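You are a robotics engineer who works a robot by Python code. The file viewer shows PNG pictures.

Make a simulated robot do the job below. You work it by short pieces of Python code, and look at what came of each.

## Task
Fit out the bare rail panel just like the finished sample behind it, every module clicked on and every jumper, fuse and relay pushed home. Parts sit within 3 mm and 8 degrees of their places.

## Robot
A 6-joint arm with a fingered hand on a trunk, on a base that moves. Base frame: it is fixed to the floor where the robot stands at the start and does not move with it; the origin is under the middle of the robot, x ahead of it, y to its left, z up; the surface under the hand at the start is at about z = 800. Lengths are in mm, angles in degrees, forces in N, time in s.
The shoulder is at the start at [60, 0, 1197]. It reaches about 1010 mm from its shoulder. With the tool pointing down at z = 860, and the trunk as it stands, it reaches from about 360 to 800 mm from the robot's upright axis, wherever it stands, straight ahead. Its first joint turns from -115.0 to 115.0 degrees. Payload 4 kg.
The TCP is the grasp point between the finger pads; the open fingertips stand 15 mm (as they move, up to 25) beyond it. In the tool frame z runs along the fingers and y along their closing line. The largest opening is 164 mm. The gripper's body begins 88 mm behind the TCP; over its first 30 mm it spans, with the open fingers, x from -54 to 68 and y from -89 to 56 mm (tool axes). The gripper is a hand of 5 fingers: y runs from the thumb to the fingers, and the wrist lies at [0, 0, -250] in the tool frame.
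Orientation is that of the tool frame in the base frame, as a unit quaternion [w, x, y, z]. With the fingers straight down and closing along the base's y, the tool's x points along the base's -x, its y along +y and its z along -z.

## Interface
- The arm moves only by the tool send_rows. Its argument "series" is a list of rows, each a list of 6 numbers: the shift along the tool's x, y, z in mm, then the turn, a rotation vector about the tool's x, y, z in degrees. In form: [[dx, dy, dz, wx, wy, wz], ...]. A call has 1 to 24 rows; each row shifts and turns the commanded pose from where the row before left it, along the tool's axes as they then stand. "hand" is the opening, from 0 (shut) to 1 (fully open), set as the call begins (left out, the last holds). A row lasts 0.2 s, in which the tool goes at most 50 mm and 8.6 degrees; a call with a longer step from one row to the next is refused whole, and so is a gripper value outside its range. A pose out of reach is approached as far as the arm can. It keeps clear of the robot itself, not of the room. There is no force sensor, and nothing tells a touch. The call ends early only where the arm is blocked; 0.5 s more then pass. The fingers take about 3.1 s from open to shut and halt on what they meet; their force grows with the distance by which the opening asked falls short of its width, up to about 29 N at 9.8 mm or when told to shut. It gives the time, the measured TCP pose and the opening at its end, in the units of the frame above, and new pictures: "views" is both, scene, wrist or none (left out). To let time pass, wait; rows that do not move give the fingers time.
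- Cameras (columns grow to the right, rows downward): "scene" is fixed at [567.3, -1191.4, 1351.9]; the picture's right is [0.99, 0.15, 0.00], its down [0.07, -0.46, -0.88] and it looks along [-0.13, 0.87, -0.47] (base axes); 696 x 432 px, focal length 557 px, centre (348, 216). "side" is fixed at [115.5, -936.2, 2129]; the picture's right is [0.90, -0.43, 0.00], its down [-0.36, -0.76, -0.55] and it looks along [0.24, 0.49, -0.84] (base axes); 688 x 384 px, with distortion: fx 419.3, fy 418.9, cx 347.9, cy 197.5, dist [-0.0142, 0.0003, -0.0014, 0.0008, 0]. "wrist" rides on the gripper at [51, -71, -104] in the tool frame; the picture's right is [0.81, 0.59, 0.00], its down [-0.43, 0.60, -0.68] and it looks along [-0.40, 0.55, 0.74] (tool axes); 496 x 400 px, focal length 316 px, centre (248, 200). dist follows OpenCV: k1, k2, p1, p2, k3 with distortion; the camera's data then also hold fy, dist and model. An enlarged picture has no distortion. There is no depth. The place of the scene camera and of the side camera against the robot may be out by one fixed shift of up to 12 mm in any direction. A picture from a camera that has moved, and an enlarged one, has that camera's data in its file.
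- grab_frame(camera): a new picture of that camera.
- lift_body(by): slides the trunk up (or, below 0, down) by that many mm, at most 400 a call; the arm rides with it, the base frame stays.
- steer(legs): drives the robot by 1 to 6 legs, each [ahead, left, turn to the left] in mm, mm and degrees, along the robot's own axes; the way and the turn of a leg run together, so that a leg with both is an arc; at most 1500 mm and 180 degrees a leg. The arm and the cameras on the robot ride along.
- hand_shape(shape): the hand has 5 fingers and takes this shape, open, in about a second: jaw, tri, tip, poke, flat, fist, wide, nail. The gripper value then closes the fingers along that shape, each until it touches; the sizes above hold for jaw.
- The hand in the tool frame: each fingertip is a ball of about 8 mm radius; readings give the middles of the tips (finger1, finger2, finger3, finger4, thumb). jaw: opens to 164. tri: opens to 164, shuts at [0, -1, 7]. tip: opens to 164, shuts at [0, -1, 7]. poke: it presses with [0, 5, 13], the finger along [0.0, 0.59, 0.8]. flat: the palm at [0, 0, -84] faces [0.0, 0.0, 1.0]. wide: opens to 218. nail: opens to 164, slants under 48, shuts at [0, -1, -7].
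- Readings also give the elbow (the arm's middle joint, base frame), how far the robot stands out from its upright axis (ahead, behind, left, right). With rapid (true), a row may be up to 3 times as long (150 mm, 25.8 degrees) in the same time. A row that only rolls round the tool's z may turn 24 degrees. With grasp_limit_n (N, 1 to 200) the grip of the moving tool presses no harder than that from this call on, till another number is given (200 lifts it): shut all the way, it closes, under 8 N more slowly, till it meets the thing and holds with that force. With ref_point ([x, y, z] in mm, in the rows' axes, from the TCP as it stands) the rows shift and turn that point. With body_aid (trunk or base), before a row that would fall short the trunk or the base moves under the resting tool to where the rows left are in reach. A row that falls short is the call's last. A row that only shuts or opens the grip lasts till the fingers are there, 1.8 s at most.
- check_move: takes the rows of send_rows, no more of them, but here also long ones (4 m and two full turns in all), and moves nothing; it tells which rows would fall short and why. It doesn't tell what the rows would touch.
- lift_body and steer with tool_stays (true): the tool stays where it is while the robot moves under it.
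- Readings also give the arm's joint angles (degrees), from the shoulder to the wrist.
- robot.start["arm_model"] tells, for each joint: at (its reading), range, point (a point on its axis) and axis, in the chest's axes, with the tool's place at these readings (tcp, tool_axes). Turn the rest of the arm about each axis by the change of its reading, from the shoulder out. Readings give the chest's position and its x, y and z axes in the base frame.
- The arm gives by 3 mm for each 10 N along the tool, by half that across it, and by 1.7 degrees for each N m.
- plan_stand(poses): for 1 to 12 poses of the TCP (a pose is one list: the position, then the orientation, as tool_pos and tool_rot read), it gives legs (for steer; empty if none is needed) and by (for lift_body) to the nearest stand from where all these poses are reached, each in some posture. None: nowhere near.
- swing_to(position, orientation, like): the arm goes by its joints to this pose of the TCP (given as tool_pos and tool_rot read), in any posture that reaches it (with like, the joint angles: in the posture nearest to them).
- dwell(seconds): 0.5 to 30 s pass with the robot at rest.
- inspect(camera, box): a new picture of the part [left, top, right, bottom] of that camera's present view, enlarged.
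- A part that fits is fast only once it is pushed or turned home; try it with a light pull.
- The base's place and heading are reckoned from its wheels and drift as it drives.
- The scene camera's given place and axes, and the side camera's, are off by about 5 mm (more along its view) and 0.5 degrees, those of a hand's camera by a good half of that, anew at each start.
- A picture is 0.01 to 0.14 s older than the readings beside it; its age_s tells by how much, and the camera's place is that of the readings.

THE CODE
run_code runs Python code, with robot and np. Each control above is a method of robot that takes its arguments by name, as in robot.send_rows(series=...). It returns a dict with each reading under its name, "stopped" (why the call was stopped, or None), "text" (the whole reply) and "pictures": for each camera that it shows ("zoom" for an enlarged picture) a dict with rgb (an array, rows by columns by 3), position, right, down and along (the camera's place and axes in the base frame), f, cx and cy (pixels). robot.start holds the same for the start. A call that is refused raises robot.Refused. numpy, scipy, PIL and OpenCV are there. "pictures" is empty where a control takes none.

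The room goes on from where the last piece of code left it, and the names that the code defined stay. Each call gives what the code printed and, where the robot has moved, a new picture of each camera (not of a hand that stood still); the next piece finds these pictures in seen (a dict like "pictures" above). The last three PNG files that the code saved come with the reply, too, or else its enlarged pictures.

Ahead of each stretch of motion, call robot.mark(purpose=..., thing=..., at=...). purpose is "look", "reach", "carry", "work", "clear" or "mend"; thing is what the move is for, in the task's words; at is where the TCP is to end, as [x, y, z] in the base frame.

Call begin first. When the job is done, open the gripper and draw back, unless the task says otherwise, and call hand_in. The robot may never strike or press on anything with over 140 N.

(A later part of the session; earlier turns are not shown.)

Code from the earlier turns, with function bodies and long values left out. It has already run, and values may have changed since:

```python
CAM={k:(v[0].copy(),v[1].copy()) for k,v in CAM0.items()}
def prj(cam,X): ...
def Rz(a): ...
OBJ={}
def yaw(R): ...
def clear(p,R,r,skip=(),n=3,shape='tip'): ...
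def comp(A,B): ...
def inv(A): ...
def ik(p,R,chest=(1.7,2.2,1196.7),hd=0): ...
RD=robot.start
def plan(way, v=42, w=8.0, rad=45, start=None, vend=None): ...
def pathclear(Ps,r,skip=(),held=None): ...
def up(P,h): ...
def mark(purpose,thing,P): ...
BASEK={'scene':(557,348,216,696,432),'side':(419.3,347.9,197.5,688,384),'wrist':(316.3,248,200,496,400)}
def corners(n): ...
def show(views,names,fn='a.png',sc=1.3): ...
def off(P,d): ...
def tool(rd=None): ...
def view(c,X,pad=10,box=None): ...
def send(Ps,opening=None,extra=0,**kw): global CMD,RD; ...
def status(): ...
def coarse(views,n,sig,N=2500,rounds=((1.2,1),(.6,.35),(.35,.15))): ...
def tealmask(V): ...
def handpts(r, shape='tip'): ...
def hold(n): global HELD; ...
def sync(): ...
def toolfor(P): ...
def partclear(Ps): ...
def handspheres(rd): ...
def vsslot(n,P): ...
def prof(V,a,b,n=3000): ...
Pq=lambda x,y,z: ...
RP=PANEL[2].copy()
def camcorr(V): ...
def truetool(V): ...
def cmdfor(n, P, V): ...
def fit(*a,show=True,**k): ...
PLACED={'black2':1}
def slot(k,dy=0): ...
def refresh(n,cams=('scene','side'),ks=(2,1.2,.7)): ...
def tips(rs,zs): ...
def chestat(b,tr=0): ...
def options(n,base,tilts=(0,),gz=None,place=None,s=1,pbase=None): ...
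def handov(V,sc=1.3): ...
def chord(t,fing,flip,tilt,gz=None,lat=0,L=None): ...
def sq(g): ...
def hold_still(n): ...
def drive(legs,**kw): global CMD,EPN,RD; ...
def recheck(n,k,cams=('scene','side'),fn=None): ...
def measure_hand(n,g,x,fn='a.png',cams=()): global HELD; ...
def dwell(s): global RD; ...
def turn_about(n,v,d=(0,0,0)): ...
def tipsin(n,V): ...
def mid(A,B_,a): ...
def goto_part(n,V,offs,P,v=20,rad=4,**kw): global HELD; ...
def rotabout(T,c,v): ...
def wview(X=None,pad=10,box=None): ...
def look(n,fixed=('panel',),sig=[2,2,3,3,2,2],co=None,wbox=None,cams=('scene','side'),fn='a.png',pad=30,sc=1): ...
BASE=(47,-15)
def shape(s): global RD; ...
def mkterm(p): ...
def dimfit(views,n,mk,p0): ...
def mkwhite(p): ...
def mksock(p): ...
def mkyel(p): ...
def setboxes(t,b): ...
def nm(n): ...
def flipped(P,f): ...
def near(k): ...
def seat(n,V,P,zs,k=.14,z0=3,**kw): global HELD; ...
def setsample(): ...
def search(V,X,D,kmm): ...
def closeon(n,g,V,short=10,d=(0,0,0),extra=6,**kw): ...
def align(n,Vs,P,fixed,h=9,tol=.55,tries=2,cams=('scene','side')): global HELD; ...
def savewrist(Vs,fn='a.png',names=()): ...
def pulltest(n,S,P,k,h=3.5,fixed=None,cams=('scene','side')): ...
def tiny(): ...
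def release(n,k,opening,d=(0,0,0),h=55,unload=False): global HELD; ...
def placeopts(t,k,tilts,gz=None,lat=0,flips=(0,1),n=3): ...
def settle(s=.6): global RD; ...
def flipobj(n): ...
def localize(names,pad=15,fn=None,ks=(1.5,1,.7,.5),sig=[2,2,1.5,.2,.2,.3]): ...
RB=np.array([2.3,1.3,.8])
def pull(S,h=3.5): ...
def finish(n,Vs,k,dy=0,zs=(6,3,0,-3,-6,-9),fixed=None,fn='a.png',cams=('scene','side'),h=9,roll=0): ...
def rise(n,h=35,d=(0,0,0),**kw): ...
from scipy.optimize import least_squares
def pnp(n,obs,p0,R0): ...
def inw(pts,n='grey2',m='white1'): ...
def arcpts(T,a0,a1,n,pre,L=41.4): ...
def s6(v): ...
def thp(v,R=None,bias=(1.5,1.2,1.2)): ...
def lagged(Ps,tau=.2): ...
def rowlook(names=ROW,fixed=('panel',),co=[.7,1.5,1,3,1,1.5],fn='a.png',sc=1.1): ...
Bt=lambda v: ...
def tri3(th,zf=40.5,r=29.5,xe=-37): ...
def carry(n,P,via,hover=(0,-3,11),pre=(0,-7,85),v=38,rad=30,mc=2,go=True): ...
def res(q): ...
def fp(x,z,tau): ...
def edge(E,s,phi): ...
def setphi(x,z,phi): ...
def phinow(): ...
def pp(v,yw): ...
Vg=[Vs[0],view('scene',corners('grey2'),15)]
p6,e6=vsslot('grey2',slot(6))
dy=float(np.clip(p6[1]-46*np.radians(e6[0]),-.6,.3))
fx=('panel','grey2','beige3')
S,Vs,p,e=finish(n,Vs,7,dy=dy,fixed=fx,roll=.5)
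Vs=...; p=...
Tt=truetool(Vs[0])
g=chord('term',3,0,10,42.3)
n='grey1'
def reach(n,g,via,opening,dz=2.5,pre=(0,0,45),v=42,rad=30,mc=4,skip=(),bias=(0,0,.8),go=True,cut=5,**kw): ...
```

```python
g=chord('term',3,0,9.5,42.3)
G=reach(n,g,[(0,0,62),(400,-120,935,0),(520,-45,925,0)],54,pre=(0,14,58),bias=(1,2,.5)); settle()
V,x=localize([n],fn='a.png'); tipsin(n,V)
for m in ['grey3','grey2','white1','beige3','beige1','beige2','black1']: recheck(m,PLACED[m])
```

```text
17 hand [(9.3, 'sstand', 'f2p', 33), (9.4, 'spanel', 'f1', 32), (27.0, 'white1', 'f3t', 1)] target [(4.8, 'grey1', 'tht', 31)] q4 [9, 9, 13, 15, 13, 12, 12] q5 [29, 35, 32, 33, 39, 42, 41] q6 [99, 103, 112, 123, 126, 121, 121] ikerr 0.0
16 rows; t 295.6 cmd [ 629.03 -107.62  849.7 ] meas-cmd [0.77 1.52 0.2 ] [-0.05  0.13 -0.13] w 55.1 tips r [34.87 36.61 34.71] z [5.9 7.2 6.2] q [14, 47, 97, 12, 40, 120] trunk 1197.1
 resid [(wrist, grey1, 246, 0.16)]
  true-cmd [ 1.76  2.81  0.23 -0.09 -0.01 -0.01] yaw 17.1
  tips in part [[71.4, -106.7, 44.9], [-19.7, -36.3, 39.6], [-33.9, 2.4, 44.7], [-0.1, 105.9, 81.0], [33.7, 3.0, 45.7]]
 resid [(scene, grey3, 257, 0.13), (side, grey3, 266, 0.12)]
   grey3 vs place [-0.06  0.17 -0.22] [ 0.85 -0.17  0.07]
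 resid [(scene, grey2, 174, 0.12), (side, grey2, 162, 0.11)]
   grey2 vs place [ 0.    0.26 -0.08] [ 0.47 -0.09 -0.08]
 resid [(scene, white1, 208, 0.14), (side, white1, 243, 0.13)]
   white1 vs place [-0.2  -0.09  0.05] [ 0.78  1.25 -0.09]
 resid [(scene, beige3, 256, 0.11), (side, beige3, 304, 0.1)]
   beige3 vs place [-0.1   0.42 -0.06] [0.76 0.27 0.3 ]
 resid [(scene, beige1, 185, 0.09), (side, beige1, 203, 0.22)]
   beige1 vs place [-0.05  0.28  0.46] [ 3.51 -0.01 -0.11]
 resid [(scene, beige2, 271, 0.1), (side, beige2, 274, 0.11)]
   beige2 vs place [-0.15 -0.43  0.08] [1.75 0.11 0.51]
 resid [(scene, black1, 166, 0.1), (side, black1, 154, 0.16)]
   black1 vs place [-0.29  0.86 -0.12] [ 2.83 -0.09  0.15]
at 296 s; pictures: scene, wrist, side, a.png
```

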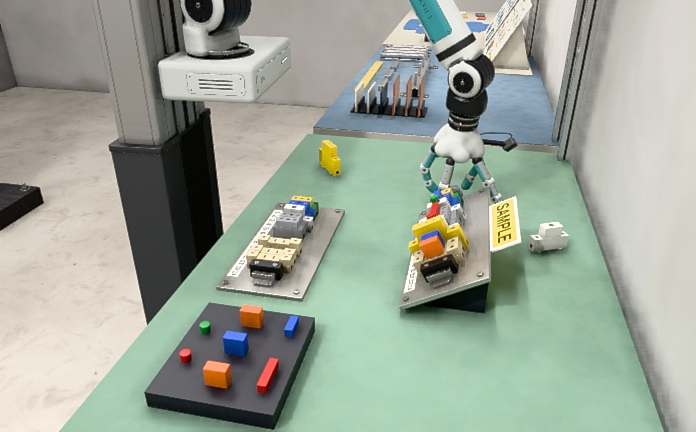

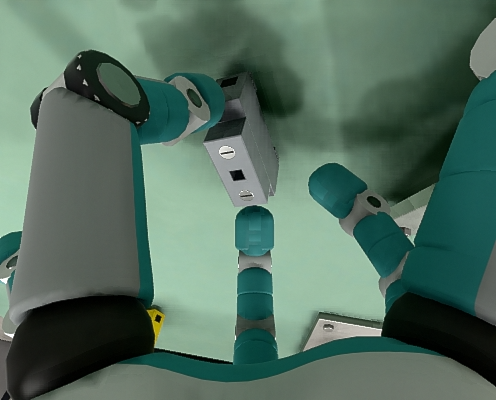

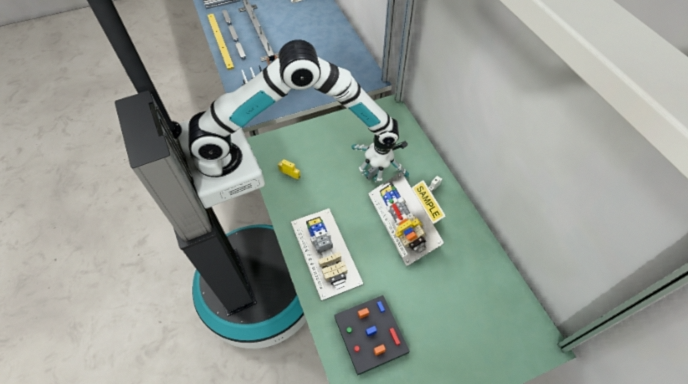

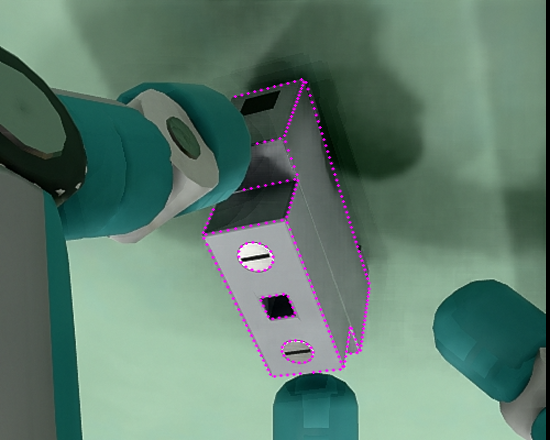

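```python
closeon(n,g,V,short=14,d=(0,-.7,-.6),grasp_limit_n=11,extra=6)
Vs=measure_hand(n,g,x); tipsin(n,Vs[0]); print(RD['fingertips'])
def lowcarry(n,P,way,v=26,rad=22,go=True,mc=(3,2.5),w=8):
    # way: (x,y,z in world | 'r',dx,dy,dz from the place, yaw)
    T=tool(); Q=[]
    for a in way:
        if a[0]=='r': Pp=(P[0]+RP@np.array(a[1:4],float),P[1]@Rz(a[4]) if len(a)>4 else P[1])
        else: Pp=(np.array(a[:3],float),Rz(a[3]))
        Q.append(off(toolfor(Pp),-RB))
    Ps=plan(Q,v=v,rad=rad,w=w); Lg=[off(q,RB) for q in lagged(Ps)]; c1=pathclear(Lg[3:],RD['fingertips'],[n]); c2=partclear(Lg[2:]); qs=[ik(*q,chestat(BASE,RD['chest position'][2]-1196.7)) for q in Ps[::4]+Ps[-1:]]
    print(len(Ps),'hand',c1,'part',c2,'q5',[int(q[0][4]) for q in qs],'q6',[int(q[0][5]) for q in qs],'ikerr',max(q[1] for q in qs))
    if go:
        assert c1[0][0]>mc[0] and c2[0][0]>mc[1] and max(q[1] for q in qs)<1
        mark('carry',nm(n),toolfor(P)); send(Ps); settle(.5); OBJ[n][1:]=Pp
way8=[(622,-90,828,17),(540,-62,832,12),(440,-95,835,5),('r',88,30,26),('r',70,-7,24),('r',0,-7,20),('r',0,-4.5,13)]
lowcarry(n,slot(8),way8,go=False)
```

```text
corr [-1.03 -1.25 -2.83]
1 rows; t 296.7 cmd [ 628.42 -109.11  846.87] meas-cmd [ 0.18  0.51 -0.77] [-0.14  0.12  0.22] w 55.1 tips r [34.87 36.61 34.71] z [5.9 7.2 6.2] q [14, 47, 97, 12, 40, 120] trunk 1197.1
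7 rows; t 300.0 cmd [ 628.42 -109.11  846.87] meas-cmd [-0.42  0.41  0.63] [-0.1  -0.05  0.36] w 39.6 tips r [22.44 27.08 27.5 ] z [3.9 6.2 6.6] q [14, 47, 98, 12, 40, 120] trunk 1197.1
 resid [(wrist, grey1, 218, 0.08)]
  in hand vs plan: shift [ 0.45 -0.21  0.73] turn [ 1.25  0.13 -0.88]
  tips in part [[58.2, -87.2, 32.0], [-13.0, -27.6, 40.7], [-26.1, -0.7, 42.2], [-1.8, 86.6, 58.2], [25.6, 0.1, 42.0]]
[[93.5, -29.9, 3.9], [13.4, 18.0, 3.9], [-16.2, 21.7, 6.2], [-92.2, -30.0, 2.9], [-0.2, -27.5, 6.6]]
24 hand [(8.9, 'grey3', 'tht', 49), (11.2, 'beige3', 'f2t', 49), (13.6, 'beige2', 'f1', 49), (16.6, 'sstand', 'f2p', 1)] part [(0.6, 'grey3', 39), (7.3, 'rail', 50), (13.1, 'beige3', 43), (13.8, 'table', 2)] q5 [40, 35, 26, 26, 32, 34, 31] q6 [121, 124, 121, 113, 109, 102, 97] ikerr 0.0
at 300 s; pictures: scene, wrist, side, a.png
```

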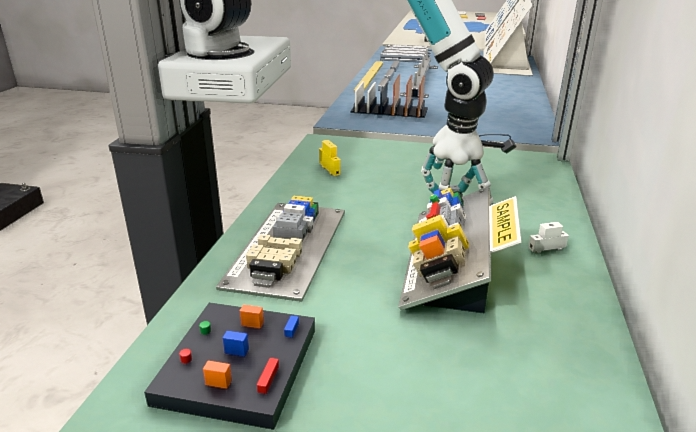

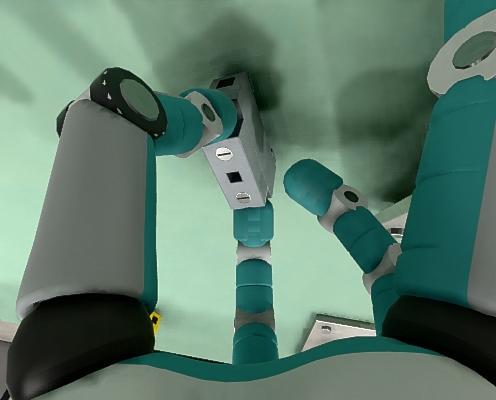

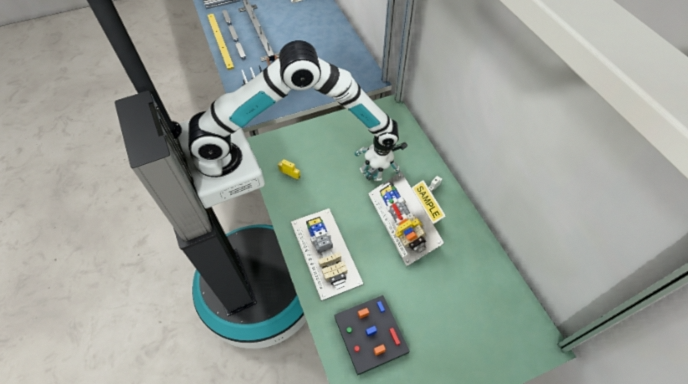

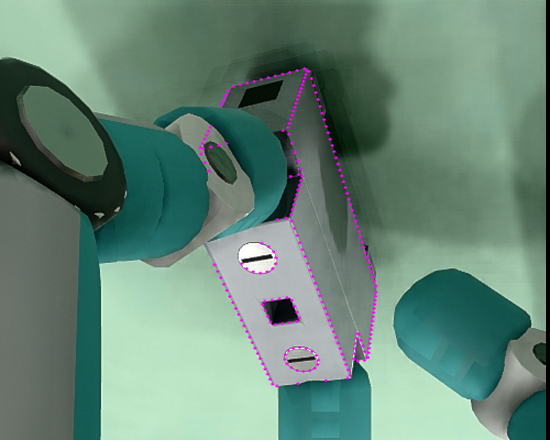

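```python
way8=[(622,-90,815,17),(540,-62,816,12),(455,-95,818,5),('r',112,40,16),('r',105,-14,22),('r',50,-11,22),('r',0,-8,20),('r',0,-4.5,13)]
lowcarry(n,slot(8),way8,mc=(3,3.5))
Vs=look(n,fixed=('panel','grey3','beige3'),co=[2,2.5,2,5,1.5,1.5]); vsslot(n,slot(8)); tipsin(n,Vs[0])
```

```text
24 hand [(9.0, 'grey3', 'tht', 49), (11.2, 'beige3', 'f2t', 49), (13.6, 'beige2', 'f1', 49), (17.6, 'white1', 'f4', 45)] part [(5.1, 'grey3', 50), (7.3, 'rail', 50), (9.3, 'table', 2), (9.4, 'beige3', 40)] q5 [40, 32, 24, 28, 34, 35, 31] q6 [121, 123, 118, 113, 110, 102, 97] ikerr 0.0
23 rows; t 305.5 cmd [ 322.87 -343.14  868.79] meas-cmd [-2.27  1.44  0.31] [0.16 0.15 0.09] w 29.4 tips r [22.76 22.16 22.7 ] z [5.8 7.3 6.3] q [60, 33, 123, 8, 30, 96] trunk 1196.6
  fit [('wr', 'gre', 126, 0.37), ('wr', 'pan', 99, 0.4), ('wr', 'gre', 100, 0.15), ('wr', 'pan', 57, 0.17), ('sc', 'gre', 37, 0.23), ('sc', 'pan', 85, 0.14), ('si', 'pan', 113, 0.09)] true-cmd [ 0.67  2.19  0.07  0.2  -0.08  0.09]
   grey1 vs place [ -0.2  -10.13  14.46] [-3.67  0.08  2.57]
  tips in part [[65.4, -104.5, 35.3], [-15.8, -22.6, 35.1], [-22.7, 2.8, 39.0], [0.6, 107.5, 81.0], [19.9, 1.1, 40.0]]
at 306 s; pictures: scene, wrist, side, a.png
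```

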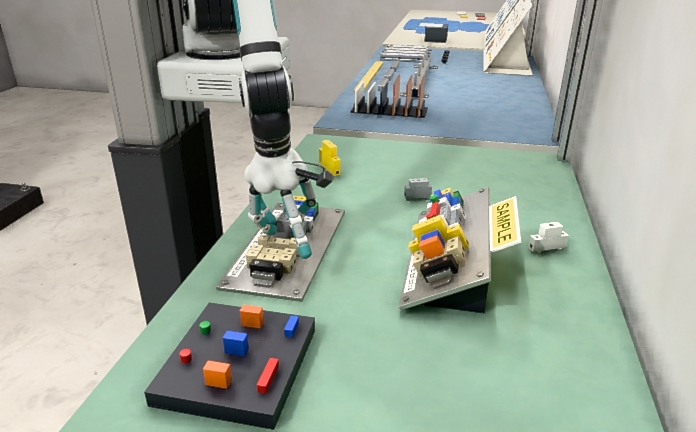

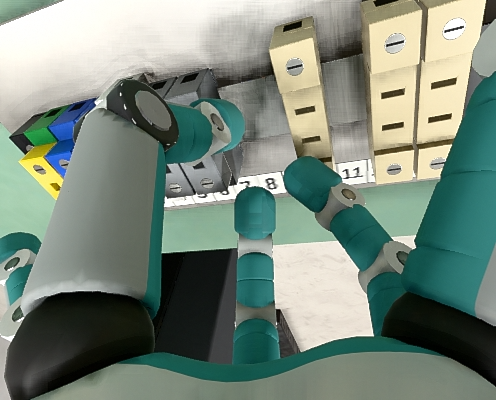

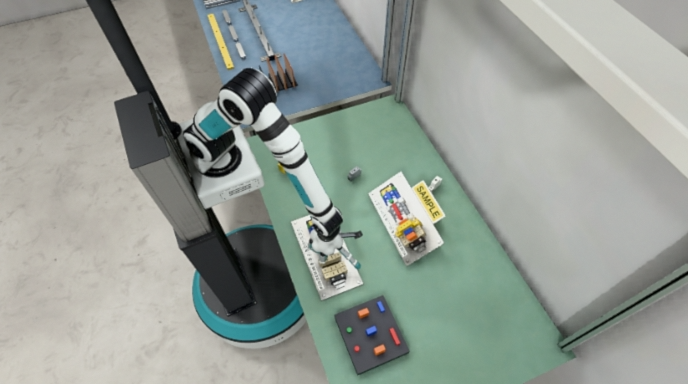

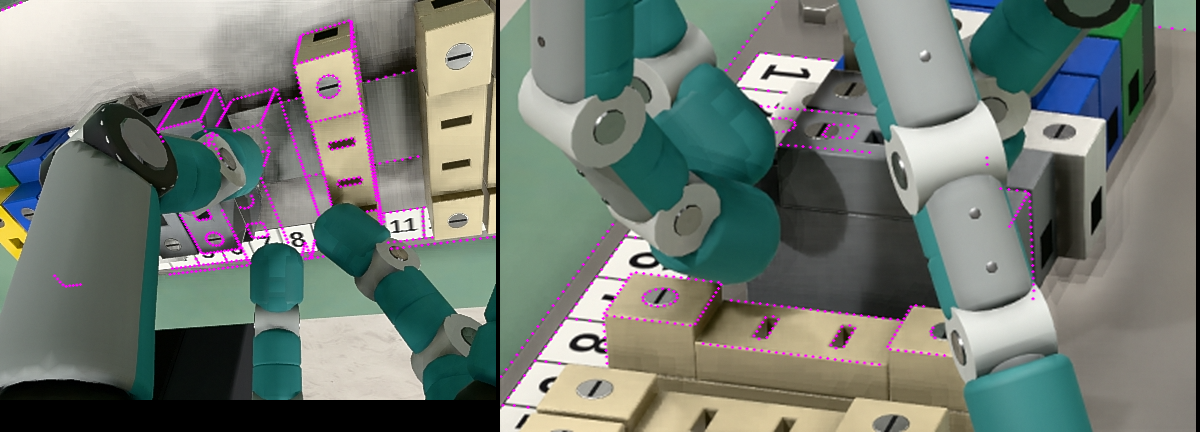

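```python
HELD=None
z=robot.inspect(camera='scene',box=[385,160,465,215]); Zs=z['pictures']['zoom']; z=robot.inspect(camera='side',box=[325,150,395,200])
d=np.array(CAM['scene'][1])
def onplane(c,u,v,zz):
    f,cx,cy,w,h=BASEK[c]; r=least_squares(lambda q:(prj(CAM[c],np.array([[q[0],q[1],zz]]))[0]*f+[cx,cy]-[u,v]),[550,-70]); return r.x
q=onplane('scene',418,188,823); print(q)
OBJ['grey1'][1:]=[np.array([*q,800.]),Rz(12)]
Vs=[view('scene',corners('grey1'),25),view('side',corners('grey1'),25)]; coarse(Vs,'grey1',[5,6,0,0,0,12],N=6000); fit(Vs,{'grey1':[2,2,0,0,0,2]},ks=(1.2,.7,.5),show='r')
print(OBJ['grey1'][1],yaw(OBJ['grey1'][2])); show(Vs,['grey1'],'a.png',1)
options('grey1',BASE,tilts=(9.5,),gz=42.3)
```

```text
[559.42 -63.21]
 resid [(scene, grey1, 131, 0.14), (side, grey1, 286, 0.13)]
[560.   -71.86 800.  ] 17.132622991211747
grey1 fing 2 flip 0 tilt 9.5 open (16.8, 'smods', 'f4') squeezed (21.2, 'table', 'f4') (array([ 13.,  41., 112.,  15.,  33., -25.]), 0.0) 0.0
grey1 fing 2 flip 1 tilt 9.5 open (23.1, 'sstand', 'f1') squeezed (21.2, 'table', 'f4') (array([  7.,  37., 120.,  -1.,  19., 172.]), 46.3) 44.6
grey1 fing 3 flip 0 tilt 9.5 open (17.6, 'spanel', 'f1') squeezed (21.2, 'table', 'f1') (array([ 13.,  41., 112.,  15.,  33., 119.]), 0.0) 0.0
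grey1 fing 3 flip 1 tilt 9.5 open (23.1, 'sstand', 'f4') squeezed (21.2, 'table', 'f1') (array([  1.,  38., 120., -25.,  21., -13.]), 0.0) 0.0
at 306 s; pictures: a.png
```

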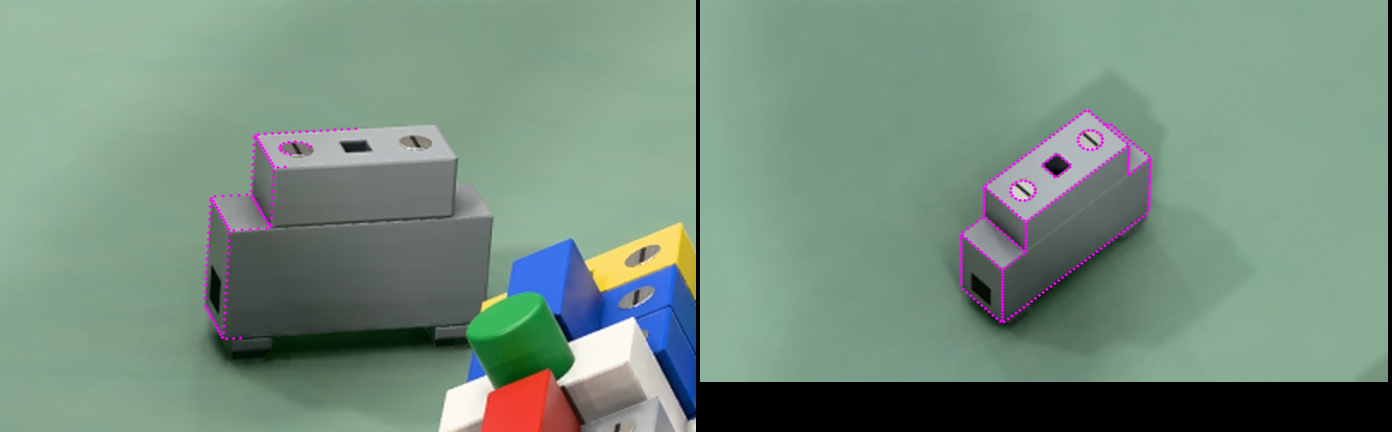

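```python
n='grey1'; g=chord('term',3,0,9.5,42.3)
G=reach(n,g,[(0,0,50),(420,-140,925,0)],54,pre=(-8,8,56),bias=(1.2,2.5,.3),mc=3); mark('mend',nm(n),G); settle()
V,x=localize([n],fn=None); tipsin(n,V)
closeon(n,g,V,short=14,d=(0,-.7,-.6),grasp_limit_n=17,extra=7); print(RD['fingertips'])
Vs=measure_hand(n,g,x); tipsin(n,Vs[0])
```

```text
14 hand [(0.4, 'smods', 'f1', 14), (16.4, 'spanel', 'f1', 21), (20.0, 'sstand', 'f1', 18)] target [(4.0, 'grey1', 'tht', 24)] q4 [9, 9, 12, 14, 15, 15] q5 [31, 35, 32, 34, 34, 33] q6 [97, 101, 109, 118, 119, 118] ikerr 0.0
Traceback (most recent call last):
  File "code172", line 2, in <module>
    G=reach(n,g,[(0,0,50),(420,-140,925,0)],54,pre=(-8,8,56),bias=(1.2,2.5,.3),mc=3); mark('mend',nm(n),G); settle()
  File "code167", line 8, in reach
    assert c1[0][0]>mc and max(q[1] for q in qs)<1
           ^^^^^^^^^^^^^^^^^^^^^^^^^^^^^^^^^^^^^^^
AssertionError
at 306 s; pictures: none, as the robot has not moved
```

```python
G=reach(n,g,[(0,0,55),(385,-110,930,0),(470,-45,925,0)],54,pre=(-8,10,56),bias=(1.2,2.5,.3),mc=6); mark('mend',nm(n),G); settle()
V,x=localize([n],fn=None); tipsin(n,V)
closeon(n,g,V,short=14,d=(0,-.7,-.6),grasp_limit_n=17,extra=7); print(RD['fingertips'])
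Vs=measure_hand(n,g,x); tipsin(n,Vs[0])
```

```text
16 hand [(18.9, 'spanel', 'f1', 27), (27.0, 'sstand', 'f1', 31), (30.7, 'table', 'f2t', 31)] target [(4.4, 'grey1', 'tht', 28)] q4 [9, 8, 12, 16, 14, 15, 15] q5 [31, 35, 31, 30, 36, 33, 33] q6 [97, 100, 108, 119, 122, 118, 118] ikerr 0.0
15 rows; t 309.9 cmd [561.78 -84.04 849.9 ] meas-cmd [ 1.02  1.74 -2.4 ] [-0.06  0.15 -0.1 ] w 55.0 tips r [34.35 34.99 34.6 ] z [5.7 6.7 6.8] q [13, 40, 112, 15, 32, 118] trunk 1196.7
 resid [(wrist, grey1, 248, 0.15)]
  true-cmd [ 2.07  2.95 -1.77 -0.15  0.11 -0.11] yaw 16.6
  tips in part [[71.8, -106.2, 43.0], [-19.3, -36.4, 38.1], [-32.4, 1.3, 43.3], [-0.2, 105.3, 78.9], [33.8, 2.1, 43.1]]
  corr [-1.06 -0.88 -1.03]
1 rows; t 311.0 cmd [561.02 -85.18 848.88] meas-cmd [ 1.28 -0.22 -1.58] [-0.21  0.26  0.29] w 55.0 tips r [34.35 34.99 34.6 ] z [5.7 6.7 6.8] q [13, 40, 112, 15, 32, 117] trunk 1196.7
8 rows; t 313.4 cmd [561.02 -85.18 848.88] meas-cmd [ 1.58 -0.02 -1.58] [-0.2   0.26  0.39] w 36.5 tips r [11.74 28.47 24.  ] z [0.6 7.3 5.9] q [13, 40, 112, 15, 32, 118] trunk 1196.7
[[89.9, -28.9, 4.7], [6.9, 9.5, 0.6], [-13.8, 24.9, 7.3], [-90.6, -30.1, 5.7], [-0.1, -24.0, 5.9]]
 resid [(wrist, grey1, 174, 0.1)]
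  in hand vs plan: shift [-1.92 -1.43  0.29] turn [ 0.15 -1.16  1.06]
  tips in part [[55.4, -84.5, 29.2], [-5.2, -17.9, 45.4], [-26.1, -1.7, 41.6], [4.5, 86.4, 57.2], [24.7, -0.8, 42.3]]
at 313 s; pictures: scene, wrist, side, a.png
```

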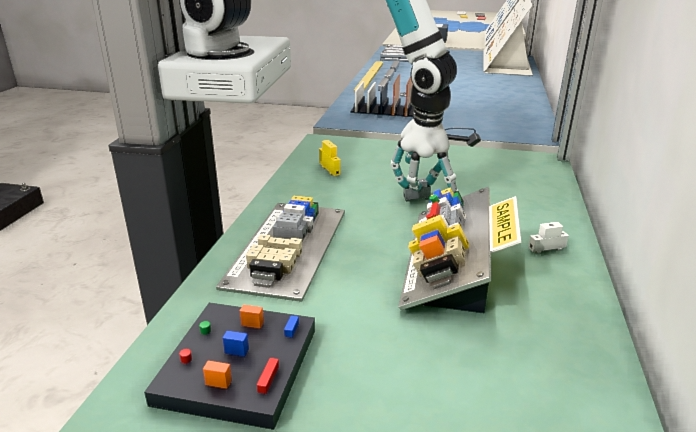

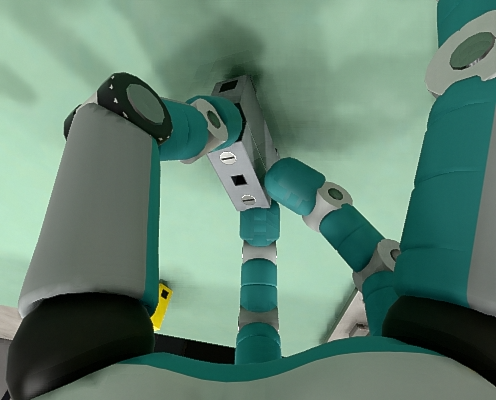

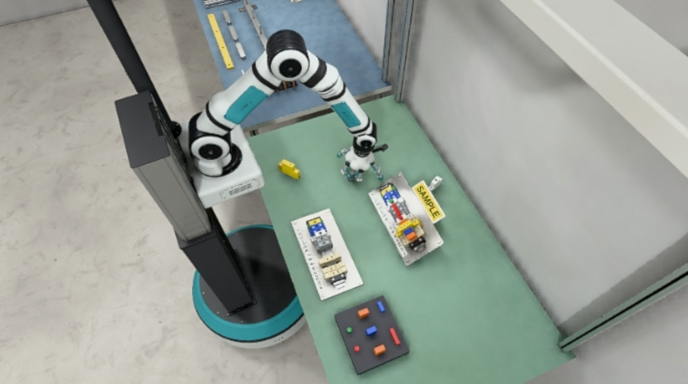

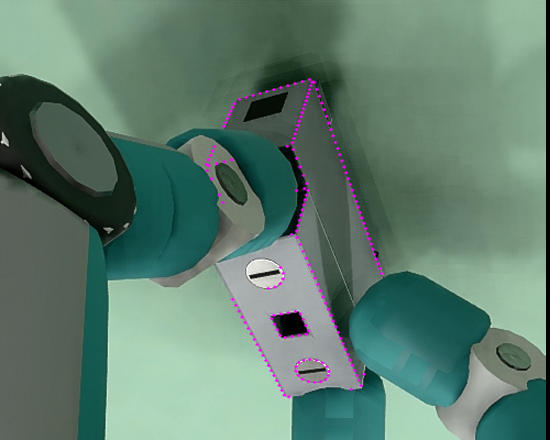

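```python
T=tool(); mark('carry',nm(n),toolfor(slot(8))); send([T,T,T,up(T,3),up(T,6)],grasp_limit_n=12); print(RD['fingertips'])
OBJ[n][1]=OBJ[n][1]+[0,0,6]; Vs=measure_hand(n,g,x,fn=None); tipsin(n,Vs[0])
settle(1.2); status(); Vs=measure_hand(n,g,x); tipsin(n,Vs[0]); print(RD['fingertips'])
```

```text
4 rows; t 314.5 cmd [561.02 -85.18 854.88] meas-cmd [-0.42  0.38 -1.98] [-0.1   0.2   0.39] w 35.8 tips r [15.48 27.93 25.3 ] z [1.5 6.6 5.7] q [13, 39, 112, 15, 33, 118] trunk 1196.6
[[89.9, -28.9, 4.7], [9.4, 12.3, 1.5], [-15.7, 23.1, 6.6], [-89.3, -29.3, 4.8], [0.4, -25.3, 5.7]]
 resid [(wrist, grey1, 188, 0.12)]
  in hand vs plan: shift [-1.15 -0.14 -0.2 ] turn [ 0.48 -0.39 -1.27]
  tips in part [[58.2, -83.6, 30.9], [-7.1, -22.4, 44.6], [-25.6, -1.8, 42.9], [-0.3, 83.6, 58.0], [25.4, -1.1, 43.3]]
t 315.7 cmd [561.02 -85.18 854.88] meas-cmd [-0.22  0.38 -1.98] [-0.1   0.2   0.39] w 37.0 tips r [16.5  27.93 25.3 ] z [2.  6.6 5.7] q [13, 39, 112, 15, 33, 118] trunk 1196.7
 resid [(wrist, grey1, 195, 0.12)]
  in hand vs plan: shift [-1.04 -0.12 -0.16] turn [ 0.48 -0.51 -1.15]
  tips in part [[57.9, -83.7, 30.8], [-8.0, -23.1, 43.9], [-25.7, -1.7, 42.9], [-0.2, 83.6, 57.9], [25.3, -1.2, 43.3]]
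[[89.9, -28.9, 4.7], [9.9, 13.2, 2.0], [-15.7, 23.1, 6.6], [-89.3, -29.3, 4.8], [0.4, -25.3, 5.7]]
at 316 s; pictures: scene, wrist, side, a.png
```

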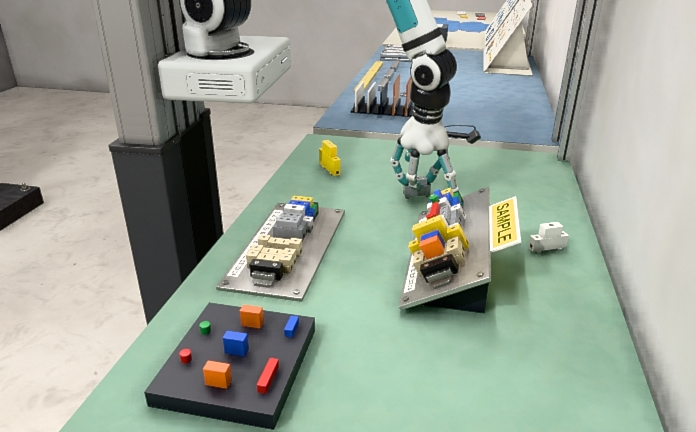

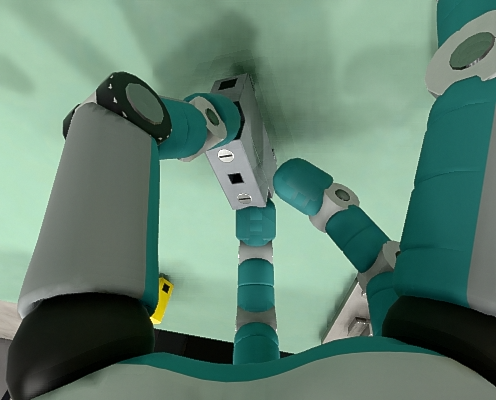

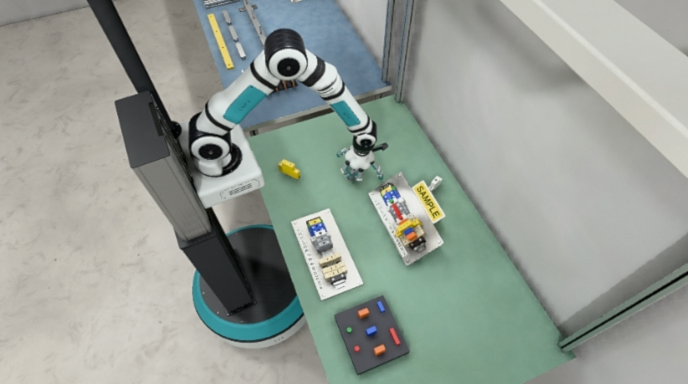

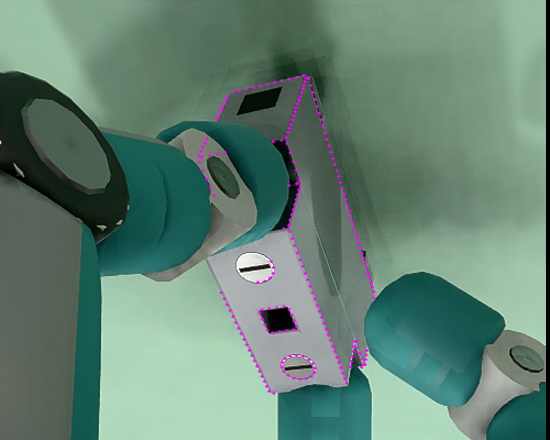

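```python
HELD=(n,comp(inv(truetool(Vs[0])),OBJ[n][1:])); T=tool()
S8=slot(8); wayA=[(556,-70,813,17),(470,-85,814,8),('r',118,45,6),('r',112,-12,10)]
Q=[off(toolfor((S8[0]+RP@np.array(a[1:4],float),S8[1]) if a[0]=='r' else (np.array(a[:3],float),Rz(a[3]))),-np.array([1.5,2,-1])) for a in wayA]
Ps=plan(Q,v=24,rad=25); print(len(Ps),pathclear(Ps,RD['fingertips'],[n]),partclear(Ps))
mark('carry',nm(n),toolfor(S8)); send(Ps,grasp_limit_n=14); OBJ[n][1:]=off(S8,RP@[112,-12,10])
Vs=[wview(corners(n),12),view('scene',corners(n),15),view('side',corners(n),15)]; coarse(Vs[1:],n,[3,3,3,4,2,2]); fit(Vs[1:],{n:[2,2,2,3,2,2]},ks=(1.2,.7,.5),show='r'); vsslot(n,S8)
V,x=localize([n],fn='a.png'); tipsin(n,V); print(RD['fingertips'])
```

```text
18 [(22.0, 'spanel', 'f1', 3), (27.0, 'smods', 'f1', 7), (31.4, 'table', 'f1', 1), (35.7, 'sstand', 'f1', 2)] [(14.1, 'table', 2), (15.7, 'panel', 17), (43.1, 'beige3', 17), (51.5, 'white1', 14)]
17 rows; t 320.1 cmd [ 436.62 -358.3   868.34] meas-cmd [-0.72  1.3  -0.34] [0.05 0.44 0.08] w 36.2 tips r [13.54 28.07 25.3 ] z [0.4 7.1 5.7] q [49, 40, 107, 8, 39, 108] trunk 1195.8
 resid [(scene, grey1, 133, 0.11), (side, grey1, 38, 0.16)]
   grey1 vs place [112.73 -13.06  11.98] [-1.02 -0.59 -0.12]
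 resid [(wrist, grey1, 193, 0.14)]
  true-cmd [ 2.35  1.8   1.33 -0.06  0.01  0.  ] yaw -2.3
  tips in part [[56.6, -84.5, 29.1], [-6.6, -20.3, 46.0], [-25.3, -0.9, 43.0], [2.3, 83.5, 59.7], [25.8, -1.6, 43.3]]
[[89.9, -28.9, 4.7], [7.6, 11.2, 0.4], [-15.8, 23.2, 7.1], [-89.3, -29.3, 4.8], [0.4, -25.3, 5.7]]
at 320 s; pictures: scene, wrist, side, a.png
```

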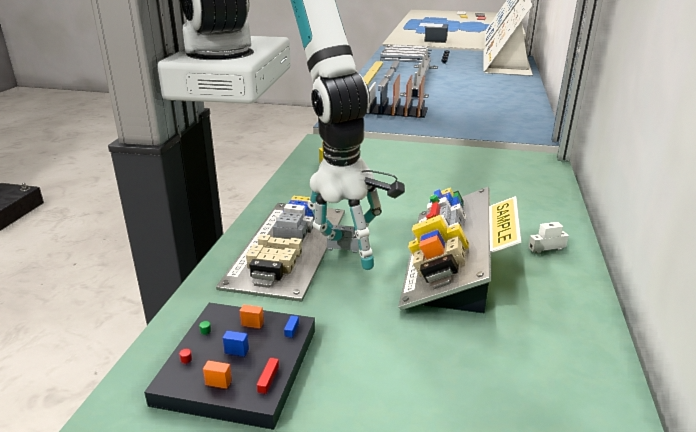

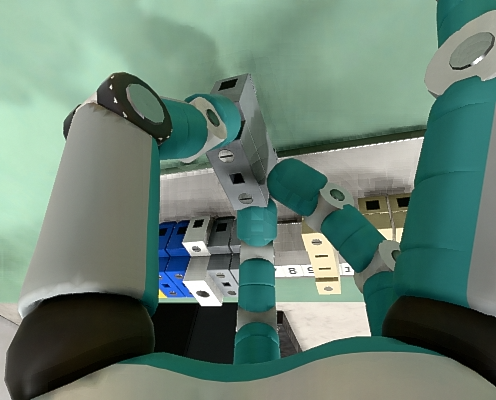

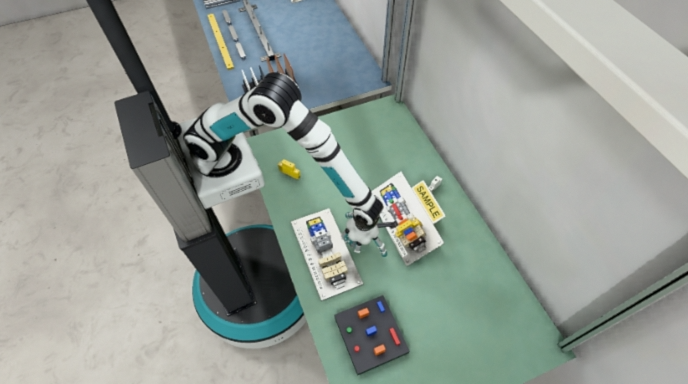

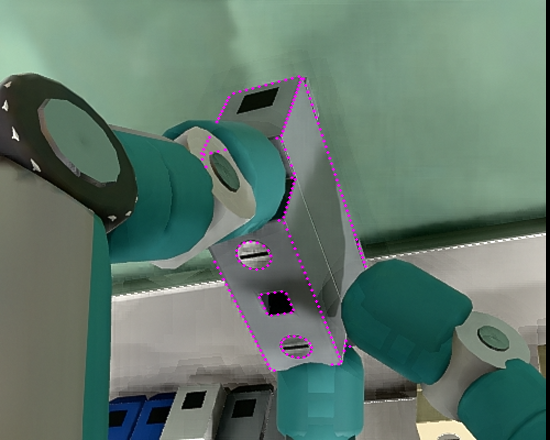

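```python
HELD=(n,comp(inv(truetool(V)),OBJ[n][1:]))
lowcarry(n,S8,[('r',60,-10,18),('r',0,-7,17),('r',0,-4,13)],v=24,rad=12)
fx=('panel','grey3','beige3')
Vs=look(n,fixed=fx,co=[2,2.5,2,5,1.5,1.5],fn=None); vsslot(n,S8); tipsin(n,Vs[0])
assert RD['grip_width']>33
S,Vs,p,e=finish(n,Vs,8,dy=0,fixed=fx,roll=.3)
if abs(p[2])<1.2:
    Vs,p,e=pulltest(n,S,S8,8,h=1.5,fixed=fx); tipsin(n,Vs[0])
```

```text
8 hand [(8.7, 'grey3', 'f3t', 16), (10.5, 'beige2', 'f1', 17), (11.5, 'beige1', 'f1', 17), (16.6, 'white1', 'f4', 12)] part [(4.6, 'grey3', 18), (7.2, 'rail', 17), (8.3, 'beige3', 6), (14.4, 'panel', 2)] q5 [39, 37, 34] q6 [108, 103, 99] ikerr 0.0
7 rows; t 322.0 cmd [ 324.93 -342.82  869.7 ] meas-cmd [0.87 2.62 2.  ] [-0.06  0.04  0.39] w 36.2 tips r [13.54 27.41 25.3 ] z [0.4 7.1 5.7] q [59, 33, 121, 8, 33, 98] trunk 1195.8
  fit [('wr', 'gre', 185, 0.12), ('wr', 'pan', 107, 0.23), ('wr', 'gre', 190, 0.08), ('wr', 'pan', 55, 0.17), ('sc', 'gre', 87, 0.12), ('sc', 'pan', 99, 0.15), ('si', 'gre', 29, 0.11), ('si', 'pan', 118, 0.1)] true-cmd [ 2.46  2.49  2.02  0.04 -0.08  0.25]
   grey1 vs place [ 0.31 -1.91 14.43] [ 0.64  0.31 -1.09]
  tips in part [[58.2, -83.7, 30.2], [-6.7, -20.9, 46.0], [-25.0, -1.6, 42.7], [-0.6, 83.0, 58.2], [25.4, -1.4, 43.3]]
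2 rows; t 323.3 cmd [ 324.69 -340.58  864.34] meas-cmd [0.21 1.38 0.26] [-0.21  0.36 -0.05] w 36.3 tips r [13.54 27.41 25.3 ] z [0.4 7.1 5.7] q [59, 34, 122, 8, 32, 98] trunk 1195.8
  fit [('wr', 'gre', 179, 0.15), ('wr', 'pan', 101, 0.28), ('wr', 'gre', 186, 0.07), ('wr', 'pan', 47, 0.14), ('sc', 'gre', 64, 0.17), ('sc', 'pan', 98, 0.14), ('si', 'gre', 29, 0.2), ('si', 'pan', 100, 0.09)] true-cmd [ 1.84  2.3   1.1  -0.    0.1  -0.  ]
   grey1 vs place [-0.62 -0.62  8.35] [-0.38  0.35 -0.05]
8 rows; t 325.1 cmd [ 325.07 -338.57  846.93] meas-cmd [0.53 0.57 8.77] [ 0.12 -0.06 -0.24] w 36.9 tips r [13.54 28.04 25.3 ] z [0.4 6.6 5.7] q [60, 35, 121, 9, 31, 95] trunk 1197.4
  fit [('wr', 'gre', 161, 0.14), ('wr', 'pan', 101, 0.21), ('wr', 'gre', 164, 0.11), ('wr', 'pan', 50, 0.16), ('sc', 'gre', 56, 0.09), ('sc', 'pan', 72, 0.14), ('si', 'pan', 105, 0.08)] true-cmd [ 1.75  0.49  9.38  0.24 -0.22 -0.17]
   grey1 vs place [-0.07  0.14 -0.05] [ 1.22 -0.09  1.14]
  tips in part [[55.9, -84.7, 30.2], [-7.3, -20.1, 45.1], [-26.0, -1.3, 41.9], [1.4, 83.7, 56.8], [25.2, -1.5, 42.6]]
2 rows; t 326.0 cmd [ 325.06 -340.26  857.43] meas-cmd [-0.66  0.56  0.87] [-0.02  0.32 -0.04] w 35.7 tips r [13.54 27.8  25.3 ] z [0.4 6.  5.7] q [59, 35, 121, 9, 32, 96] trunk 1196.2
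  fit [('wr', 'gre', 177, 0.11), ('wr', 'pan', 96, 0.28), ('wr', 'gre', 188, 0.08), ('wr', 'pan', 49, 0.17), ('sc', 'gre', 56, 0.11), ('sc', 'pan', 74, 0.12), ('si', 'gre', 26, 0.08), ('si', 'pan', 126, 0.09)] true-cmd [ 1.4   1.57  1.11  0.26  0.14 -0.1 ]
   grey1 vs place [0.02 0.26 0.69] [ 2.65 -1.83  1.01]
  tips in part [[56.5, -84.5, 31.7], [-6.3, -19.6, 47.4], [-25.0, -1.6, 45.0], [2.6, 84.4, 56.2], [26.1, -1.0, 43.2]]
at 326 s; pictures: scene, wrist, side, a.png
```

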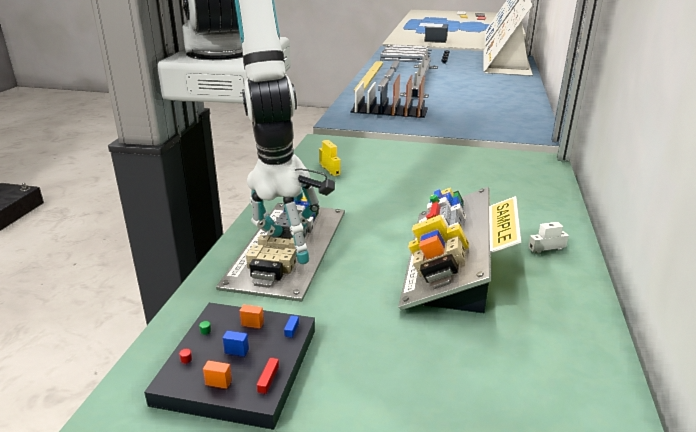

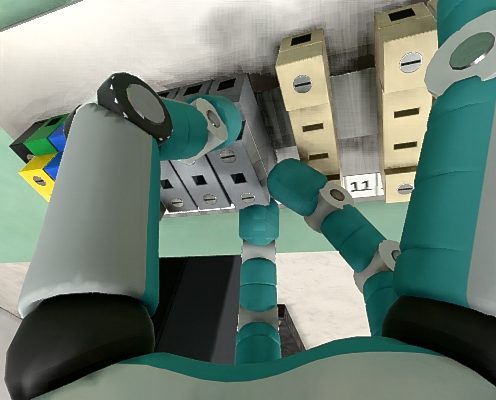

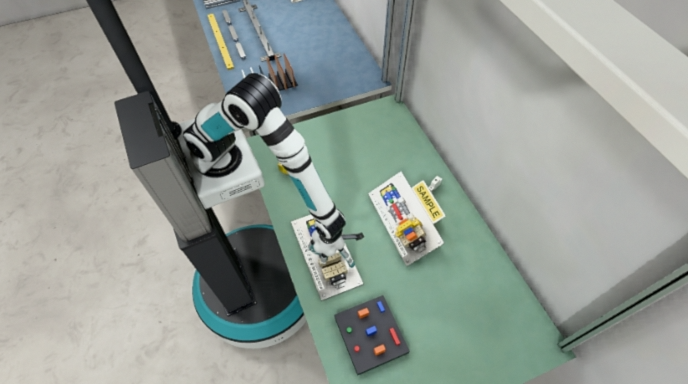

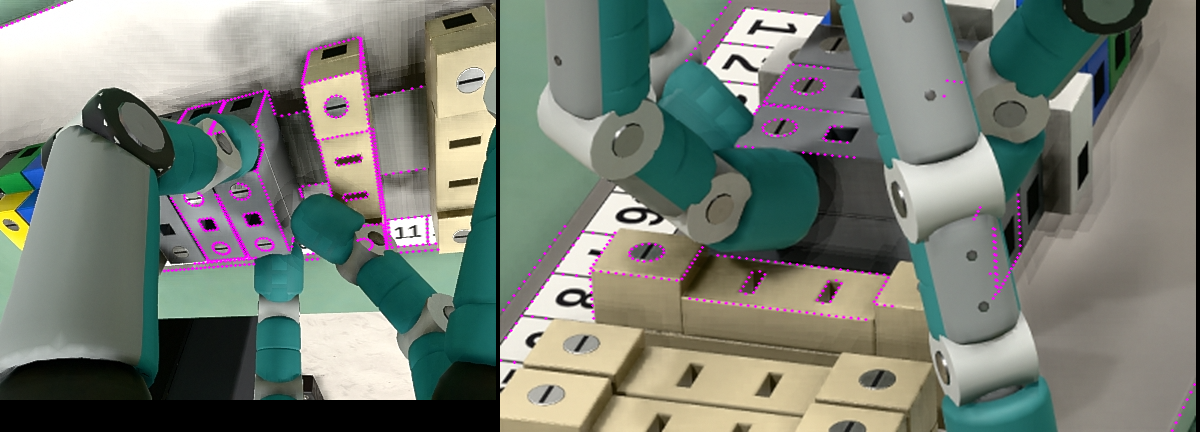

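```python
T=tool(); Ds=[(0,1,-3.5),(0,2.2,-7.5),(0,2.8,-10),(0,2.8,-10),(0,2,-5),(0,1.6,-2.6)]; mark('work',nm(n),toolfor(S8)); send([T]+[off(T,RP@np.array(d,float)) for d in Ds])
OBJ[n][1:]=[S8[0].copy(),S8[1].copy()]; Vs=look(n,fixed=fx,co=[1,1,1,2,2,1],fn=None); p,e=vsslot(n,S8); tipsin(n,Vs[0])
options('white2',BASE,tilts=(4,6,8),gz=48); placeopts('white',9,(4,6,8,10),gz=48,flips=(0,)); tiny()
```

```text
6 rows; t 327.5 cmd [ 325.16 -338.66  854.83] meas-cmd [0.34 2.16 0.67] [ 0.12  0.51 -0.18] w 37.4 tips r [13.54 27.8  24.41] z [0.4 6.  4.8] q [59, 35, 121, 9, 31, 97] trunk 1196.2
  fit [('wr', 'gre', 172, 0.14), ('wr', 'pan', 86, 0.25), ('wr', 'gre', 180, 0.09), ('wr', 'pan', 34, 0.08), ('sc', 'gre', 58, 0.12), ('sc', 'pan', 71, 0.12), ('si', 'gre', 29, 0.12), ('si', 'pan', 107, 0.09)] true-cmd [ 2.4   2.08  1.89  0.16  0.33 -0.05]
   grey1 vs place [-0.07  0.05  0.14] [ 0.4  -0.9   1.35]
  tips in part [[56.7, -83.6, 28.0], [-6.1, -19.1, 45.2], [-24.7, -0.9, 43.2], [3.1, 84.5, 58.0], [25.7, -1.2, 43.0]]
white2 fing 2 flip 0 tilt 4 open (7.0, 'sign', 'thp') squeezed (21.3, 'sign', 'thp') (array([ 20.,  91.,  12.,   3.,  80., -26.]), 3.9) 4.5
white2 fing 2 flip 0 tilt 6 open (7.7, 'sign', 'thp') squeezed (22.1, 'sign', 'thp') (array([ 21.,  91.,  12.,   4.,  81., -27.]), 8.7) 10.1
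white2 fing 2 flip 0 tilt 8 open (8.5, 'sign', 'thp') squeezed (22.9, 'sign', 'thp') (array([ 21.,  90.,  13.,   6.,  81., -28.]), 13.6) 15.8
white2 fing 2 flip 1 tilt 4 open (2.7, 'wall', 'cam') squeezed (2.7, 'wall', 'cam') (array([ 17.,  74.,  44.,  -4.,  60., 159.]), 0.0) 0.0
white2 fing 2 flip 1 tilt 6 open (4.7, 'wall', 'cam') squeezed (4.7, 'wall', 'cam') (array([ 17.,  72.,  47.,  -6.,  57., 161.]), 0.0) 0.0
white2 fing 2 flip 1 tilt 8 open (6.7, 'wall', 'cam') squeezed (6.7, 'wall', 'cam') (array([ 16.,  71.,  50.,  -8.,  54., 163.]), 0.0) 0.0
white2 fing 3 flip 0 tilt 4 open (-21.2, 'wall', 'cam') squeezed (-21.2, 'wall', 'cam') (array([ 20.,  91.,  12.,   3.,  80., 118.]), 3.9) 4.5
white2 fing 3 flip 0 tilt 6 open (-23.0, 'wall', 'cam') squeezed (-23.0, 'wall', 'cam') (array([ 21.,  91.,  12.,   4.,  81., 117.]), 8.7) 10.1
white2 fing 3 flip 0 tilt 8 open (-24.8, 'wall', 'cam') squeezed (-24.8, 'wall', 'cam') (array([ 21.,  90.,  13.,   6.,  81., 116.]), 13.6) 15.8
white2 fing 3 flip 1 tilt 4 open (-2.2, 'spanel', 'f1') squeezed (17.4, 'sstand', 'f1') (array([ 17.,  74.,  44.,  -4.,  60., -57.]), 0.0) 0.0
white2 fing 3 flip 1 tilt 6 open (0.5, 'spanel', 'f1') squeezed (17.5, 'sstand', 'f1') (array([ 17.,  72.,  47.,  -6.,  57., -55.]), 0.0) 0.0
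white2 fing 3 flip 1 tilt 8 open (-1.3, 'spanel', 'f1') squeezed (17.6, 'sstand', 'f1') (array([ 16.,  71.,  50.,  -8.,  54., -53.]), 0.0) 0.0
 place 9 fing 2 s 1 tilt 4 sq [(-4.6, 'white1', 'f1'), (-1.0, 'blue1', 'f1'), (-0.1, 'grey1', 'tht')] open [(4.1, 'grey1', 'tht'), (6.2, 'beige3', 'f3t')] (array([ 59.,  33., 124.,   5.,  26., -42.]), 0.0)
 place 9 fing 2 s 1 tilt 6 sq [(-3.8, 'white1', 'f1'), (-0.1, 'grey1', 'tht'), (2.0, 'blue1', 'f1')] open [(4.2, 'grey1', 'tht'), (5.2, 'beige3', 'f3t')] (array([ 60.,  34., 123.,   7.,  29., -44.]), 0.0)
 place 9 fing 2 s 1 tilt 8 sq [(-1.9, 'white1', 'f1'), (-0.1, 'grey1', 'tht'), (3.7, 'beige3', 'f3t')] open [(4.1, 'beige3', 'f3t'), (4.2, 'grey1', 'tht')] (array([ 60.,  35., 121.,   8.,  31., -46.]), 0.0)
 place 9 fing 2 s 1 tilt 10 sq [(-0.1, 'grey1', 'tht'), (0.4, 'white1', 'f1'), (2.9, 'beige3', 'f3t')] open [(3.1, 'beige3', 'f3t'), (4.1, 'beige1', 'f3t')] (array([ 61.,  36., 120.,  10.,  33., -48.]), 0.0)
 place 9 fing 3 s 1 tilt 4 sq [(-4.6, 'white1', 'f4'), (-1.0, 'blue1', 'f4'), (0.7, 'grey1', 'f3t')] open [(4.1, 'grey1', 'f3t'), (5.9, 'beige3', 'f2t')] (array([ 59.,  33., 124.,   5.,  26., 102.]), 0.0)
 place 9 fing 3 s 1 tilt 6 sq [(-3.8, 'white1', 'f4'), (0.7, 'grey1', 'f3t'), (2.0, 'blue1', 'f4')] open [(4.2, 'grey1', 'f3t'), (4.9, 'beige3', 'f2t')] (array([ 60.,  34., 123.,   7.,  29., 100.]), 0.0)
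 place 9 fing 3 s 1 tilt 8 sq [(-1.9, 'white1', 'f4'), (0.8, 'grey1', 'f3t'), (3.6, 'beige3', 'f2t')] open [(3.9, 'beige3', 'f2t'), (4.2, 'grey1', 'f3t')] (array([ 60.,  35., 121.,   8.,  31.,  98.]), 0.0)
 place 9 fing 3 s 1 tilt 10 sq [(0.4, 'white1', 'f4'), (0.8, 'grey1', 'f3t'), (2.8, 'beige3', 'f2t')] open [(2.8, 'beige3', 'f2t'), (4.0, 'beige1', 'f2t')] (array([ 61.,  36., 120.,  10.,  33.,  96.]), 0.0)
at 327 s; pictures: scene, wrist, side, z.png
```

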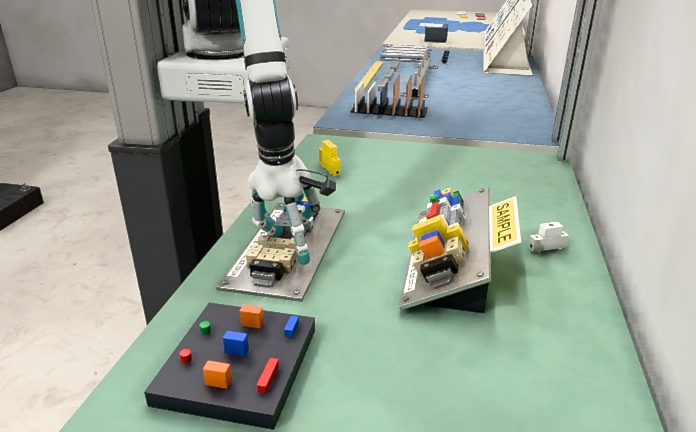

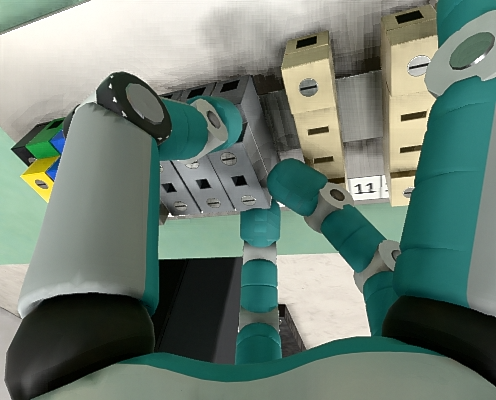

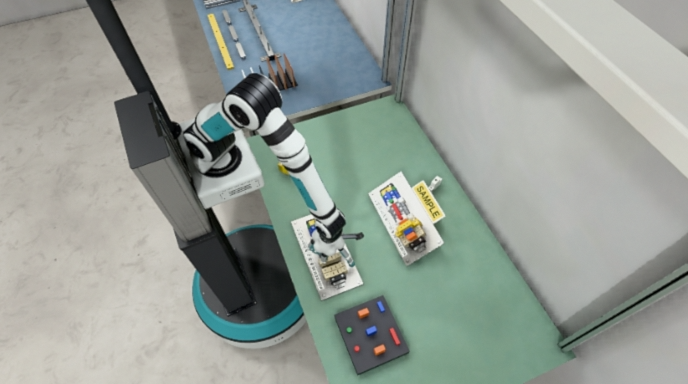

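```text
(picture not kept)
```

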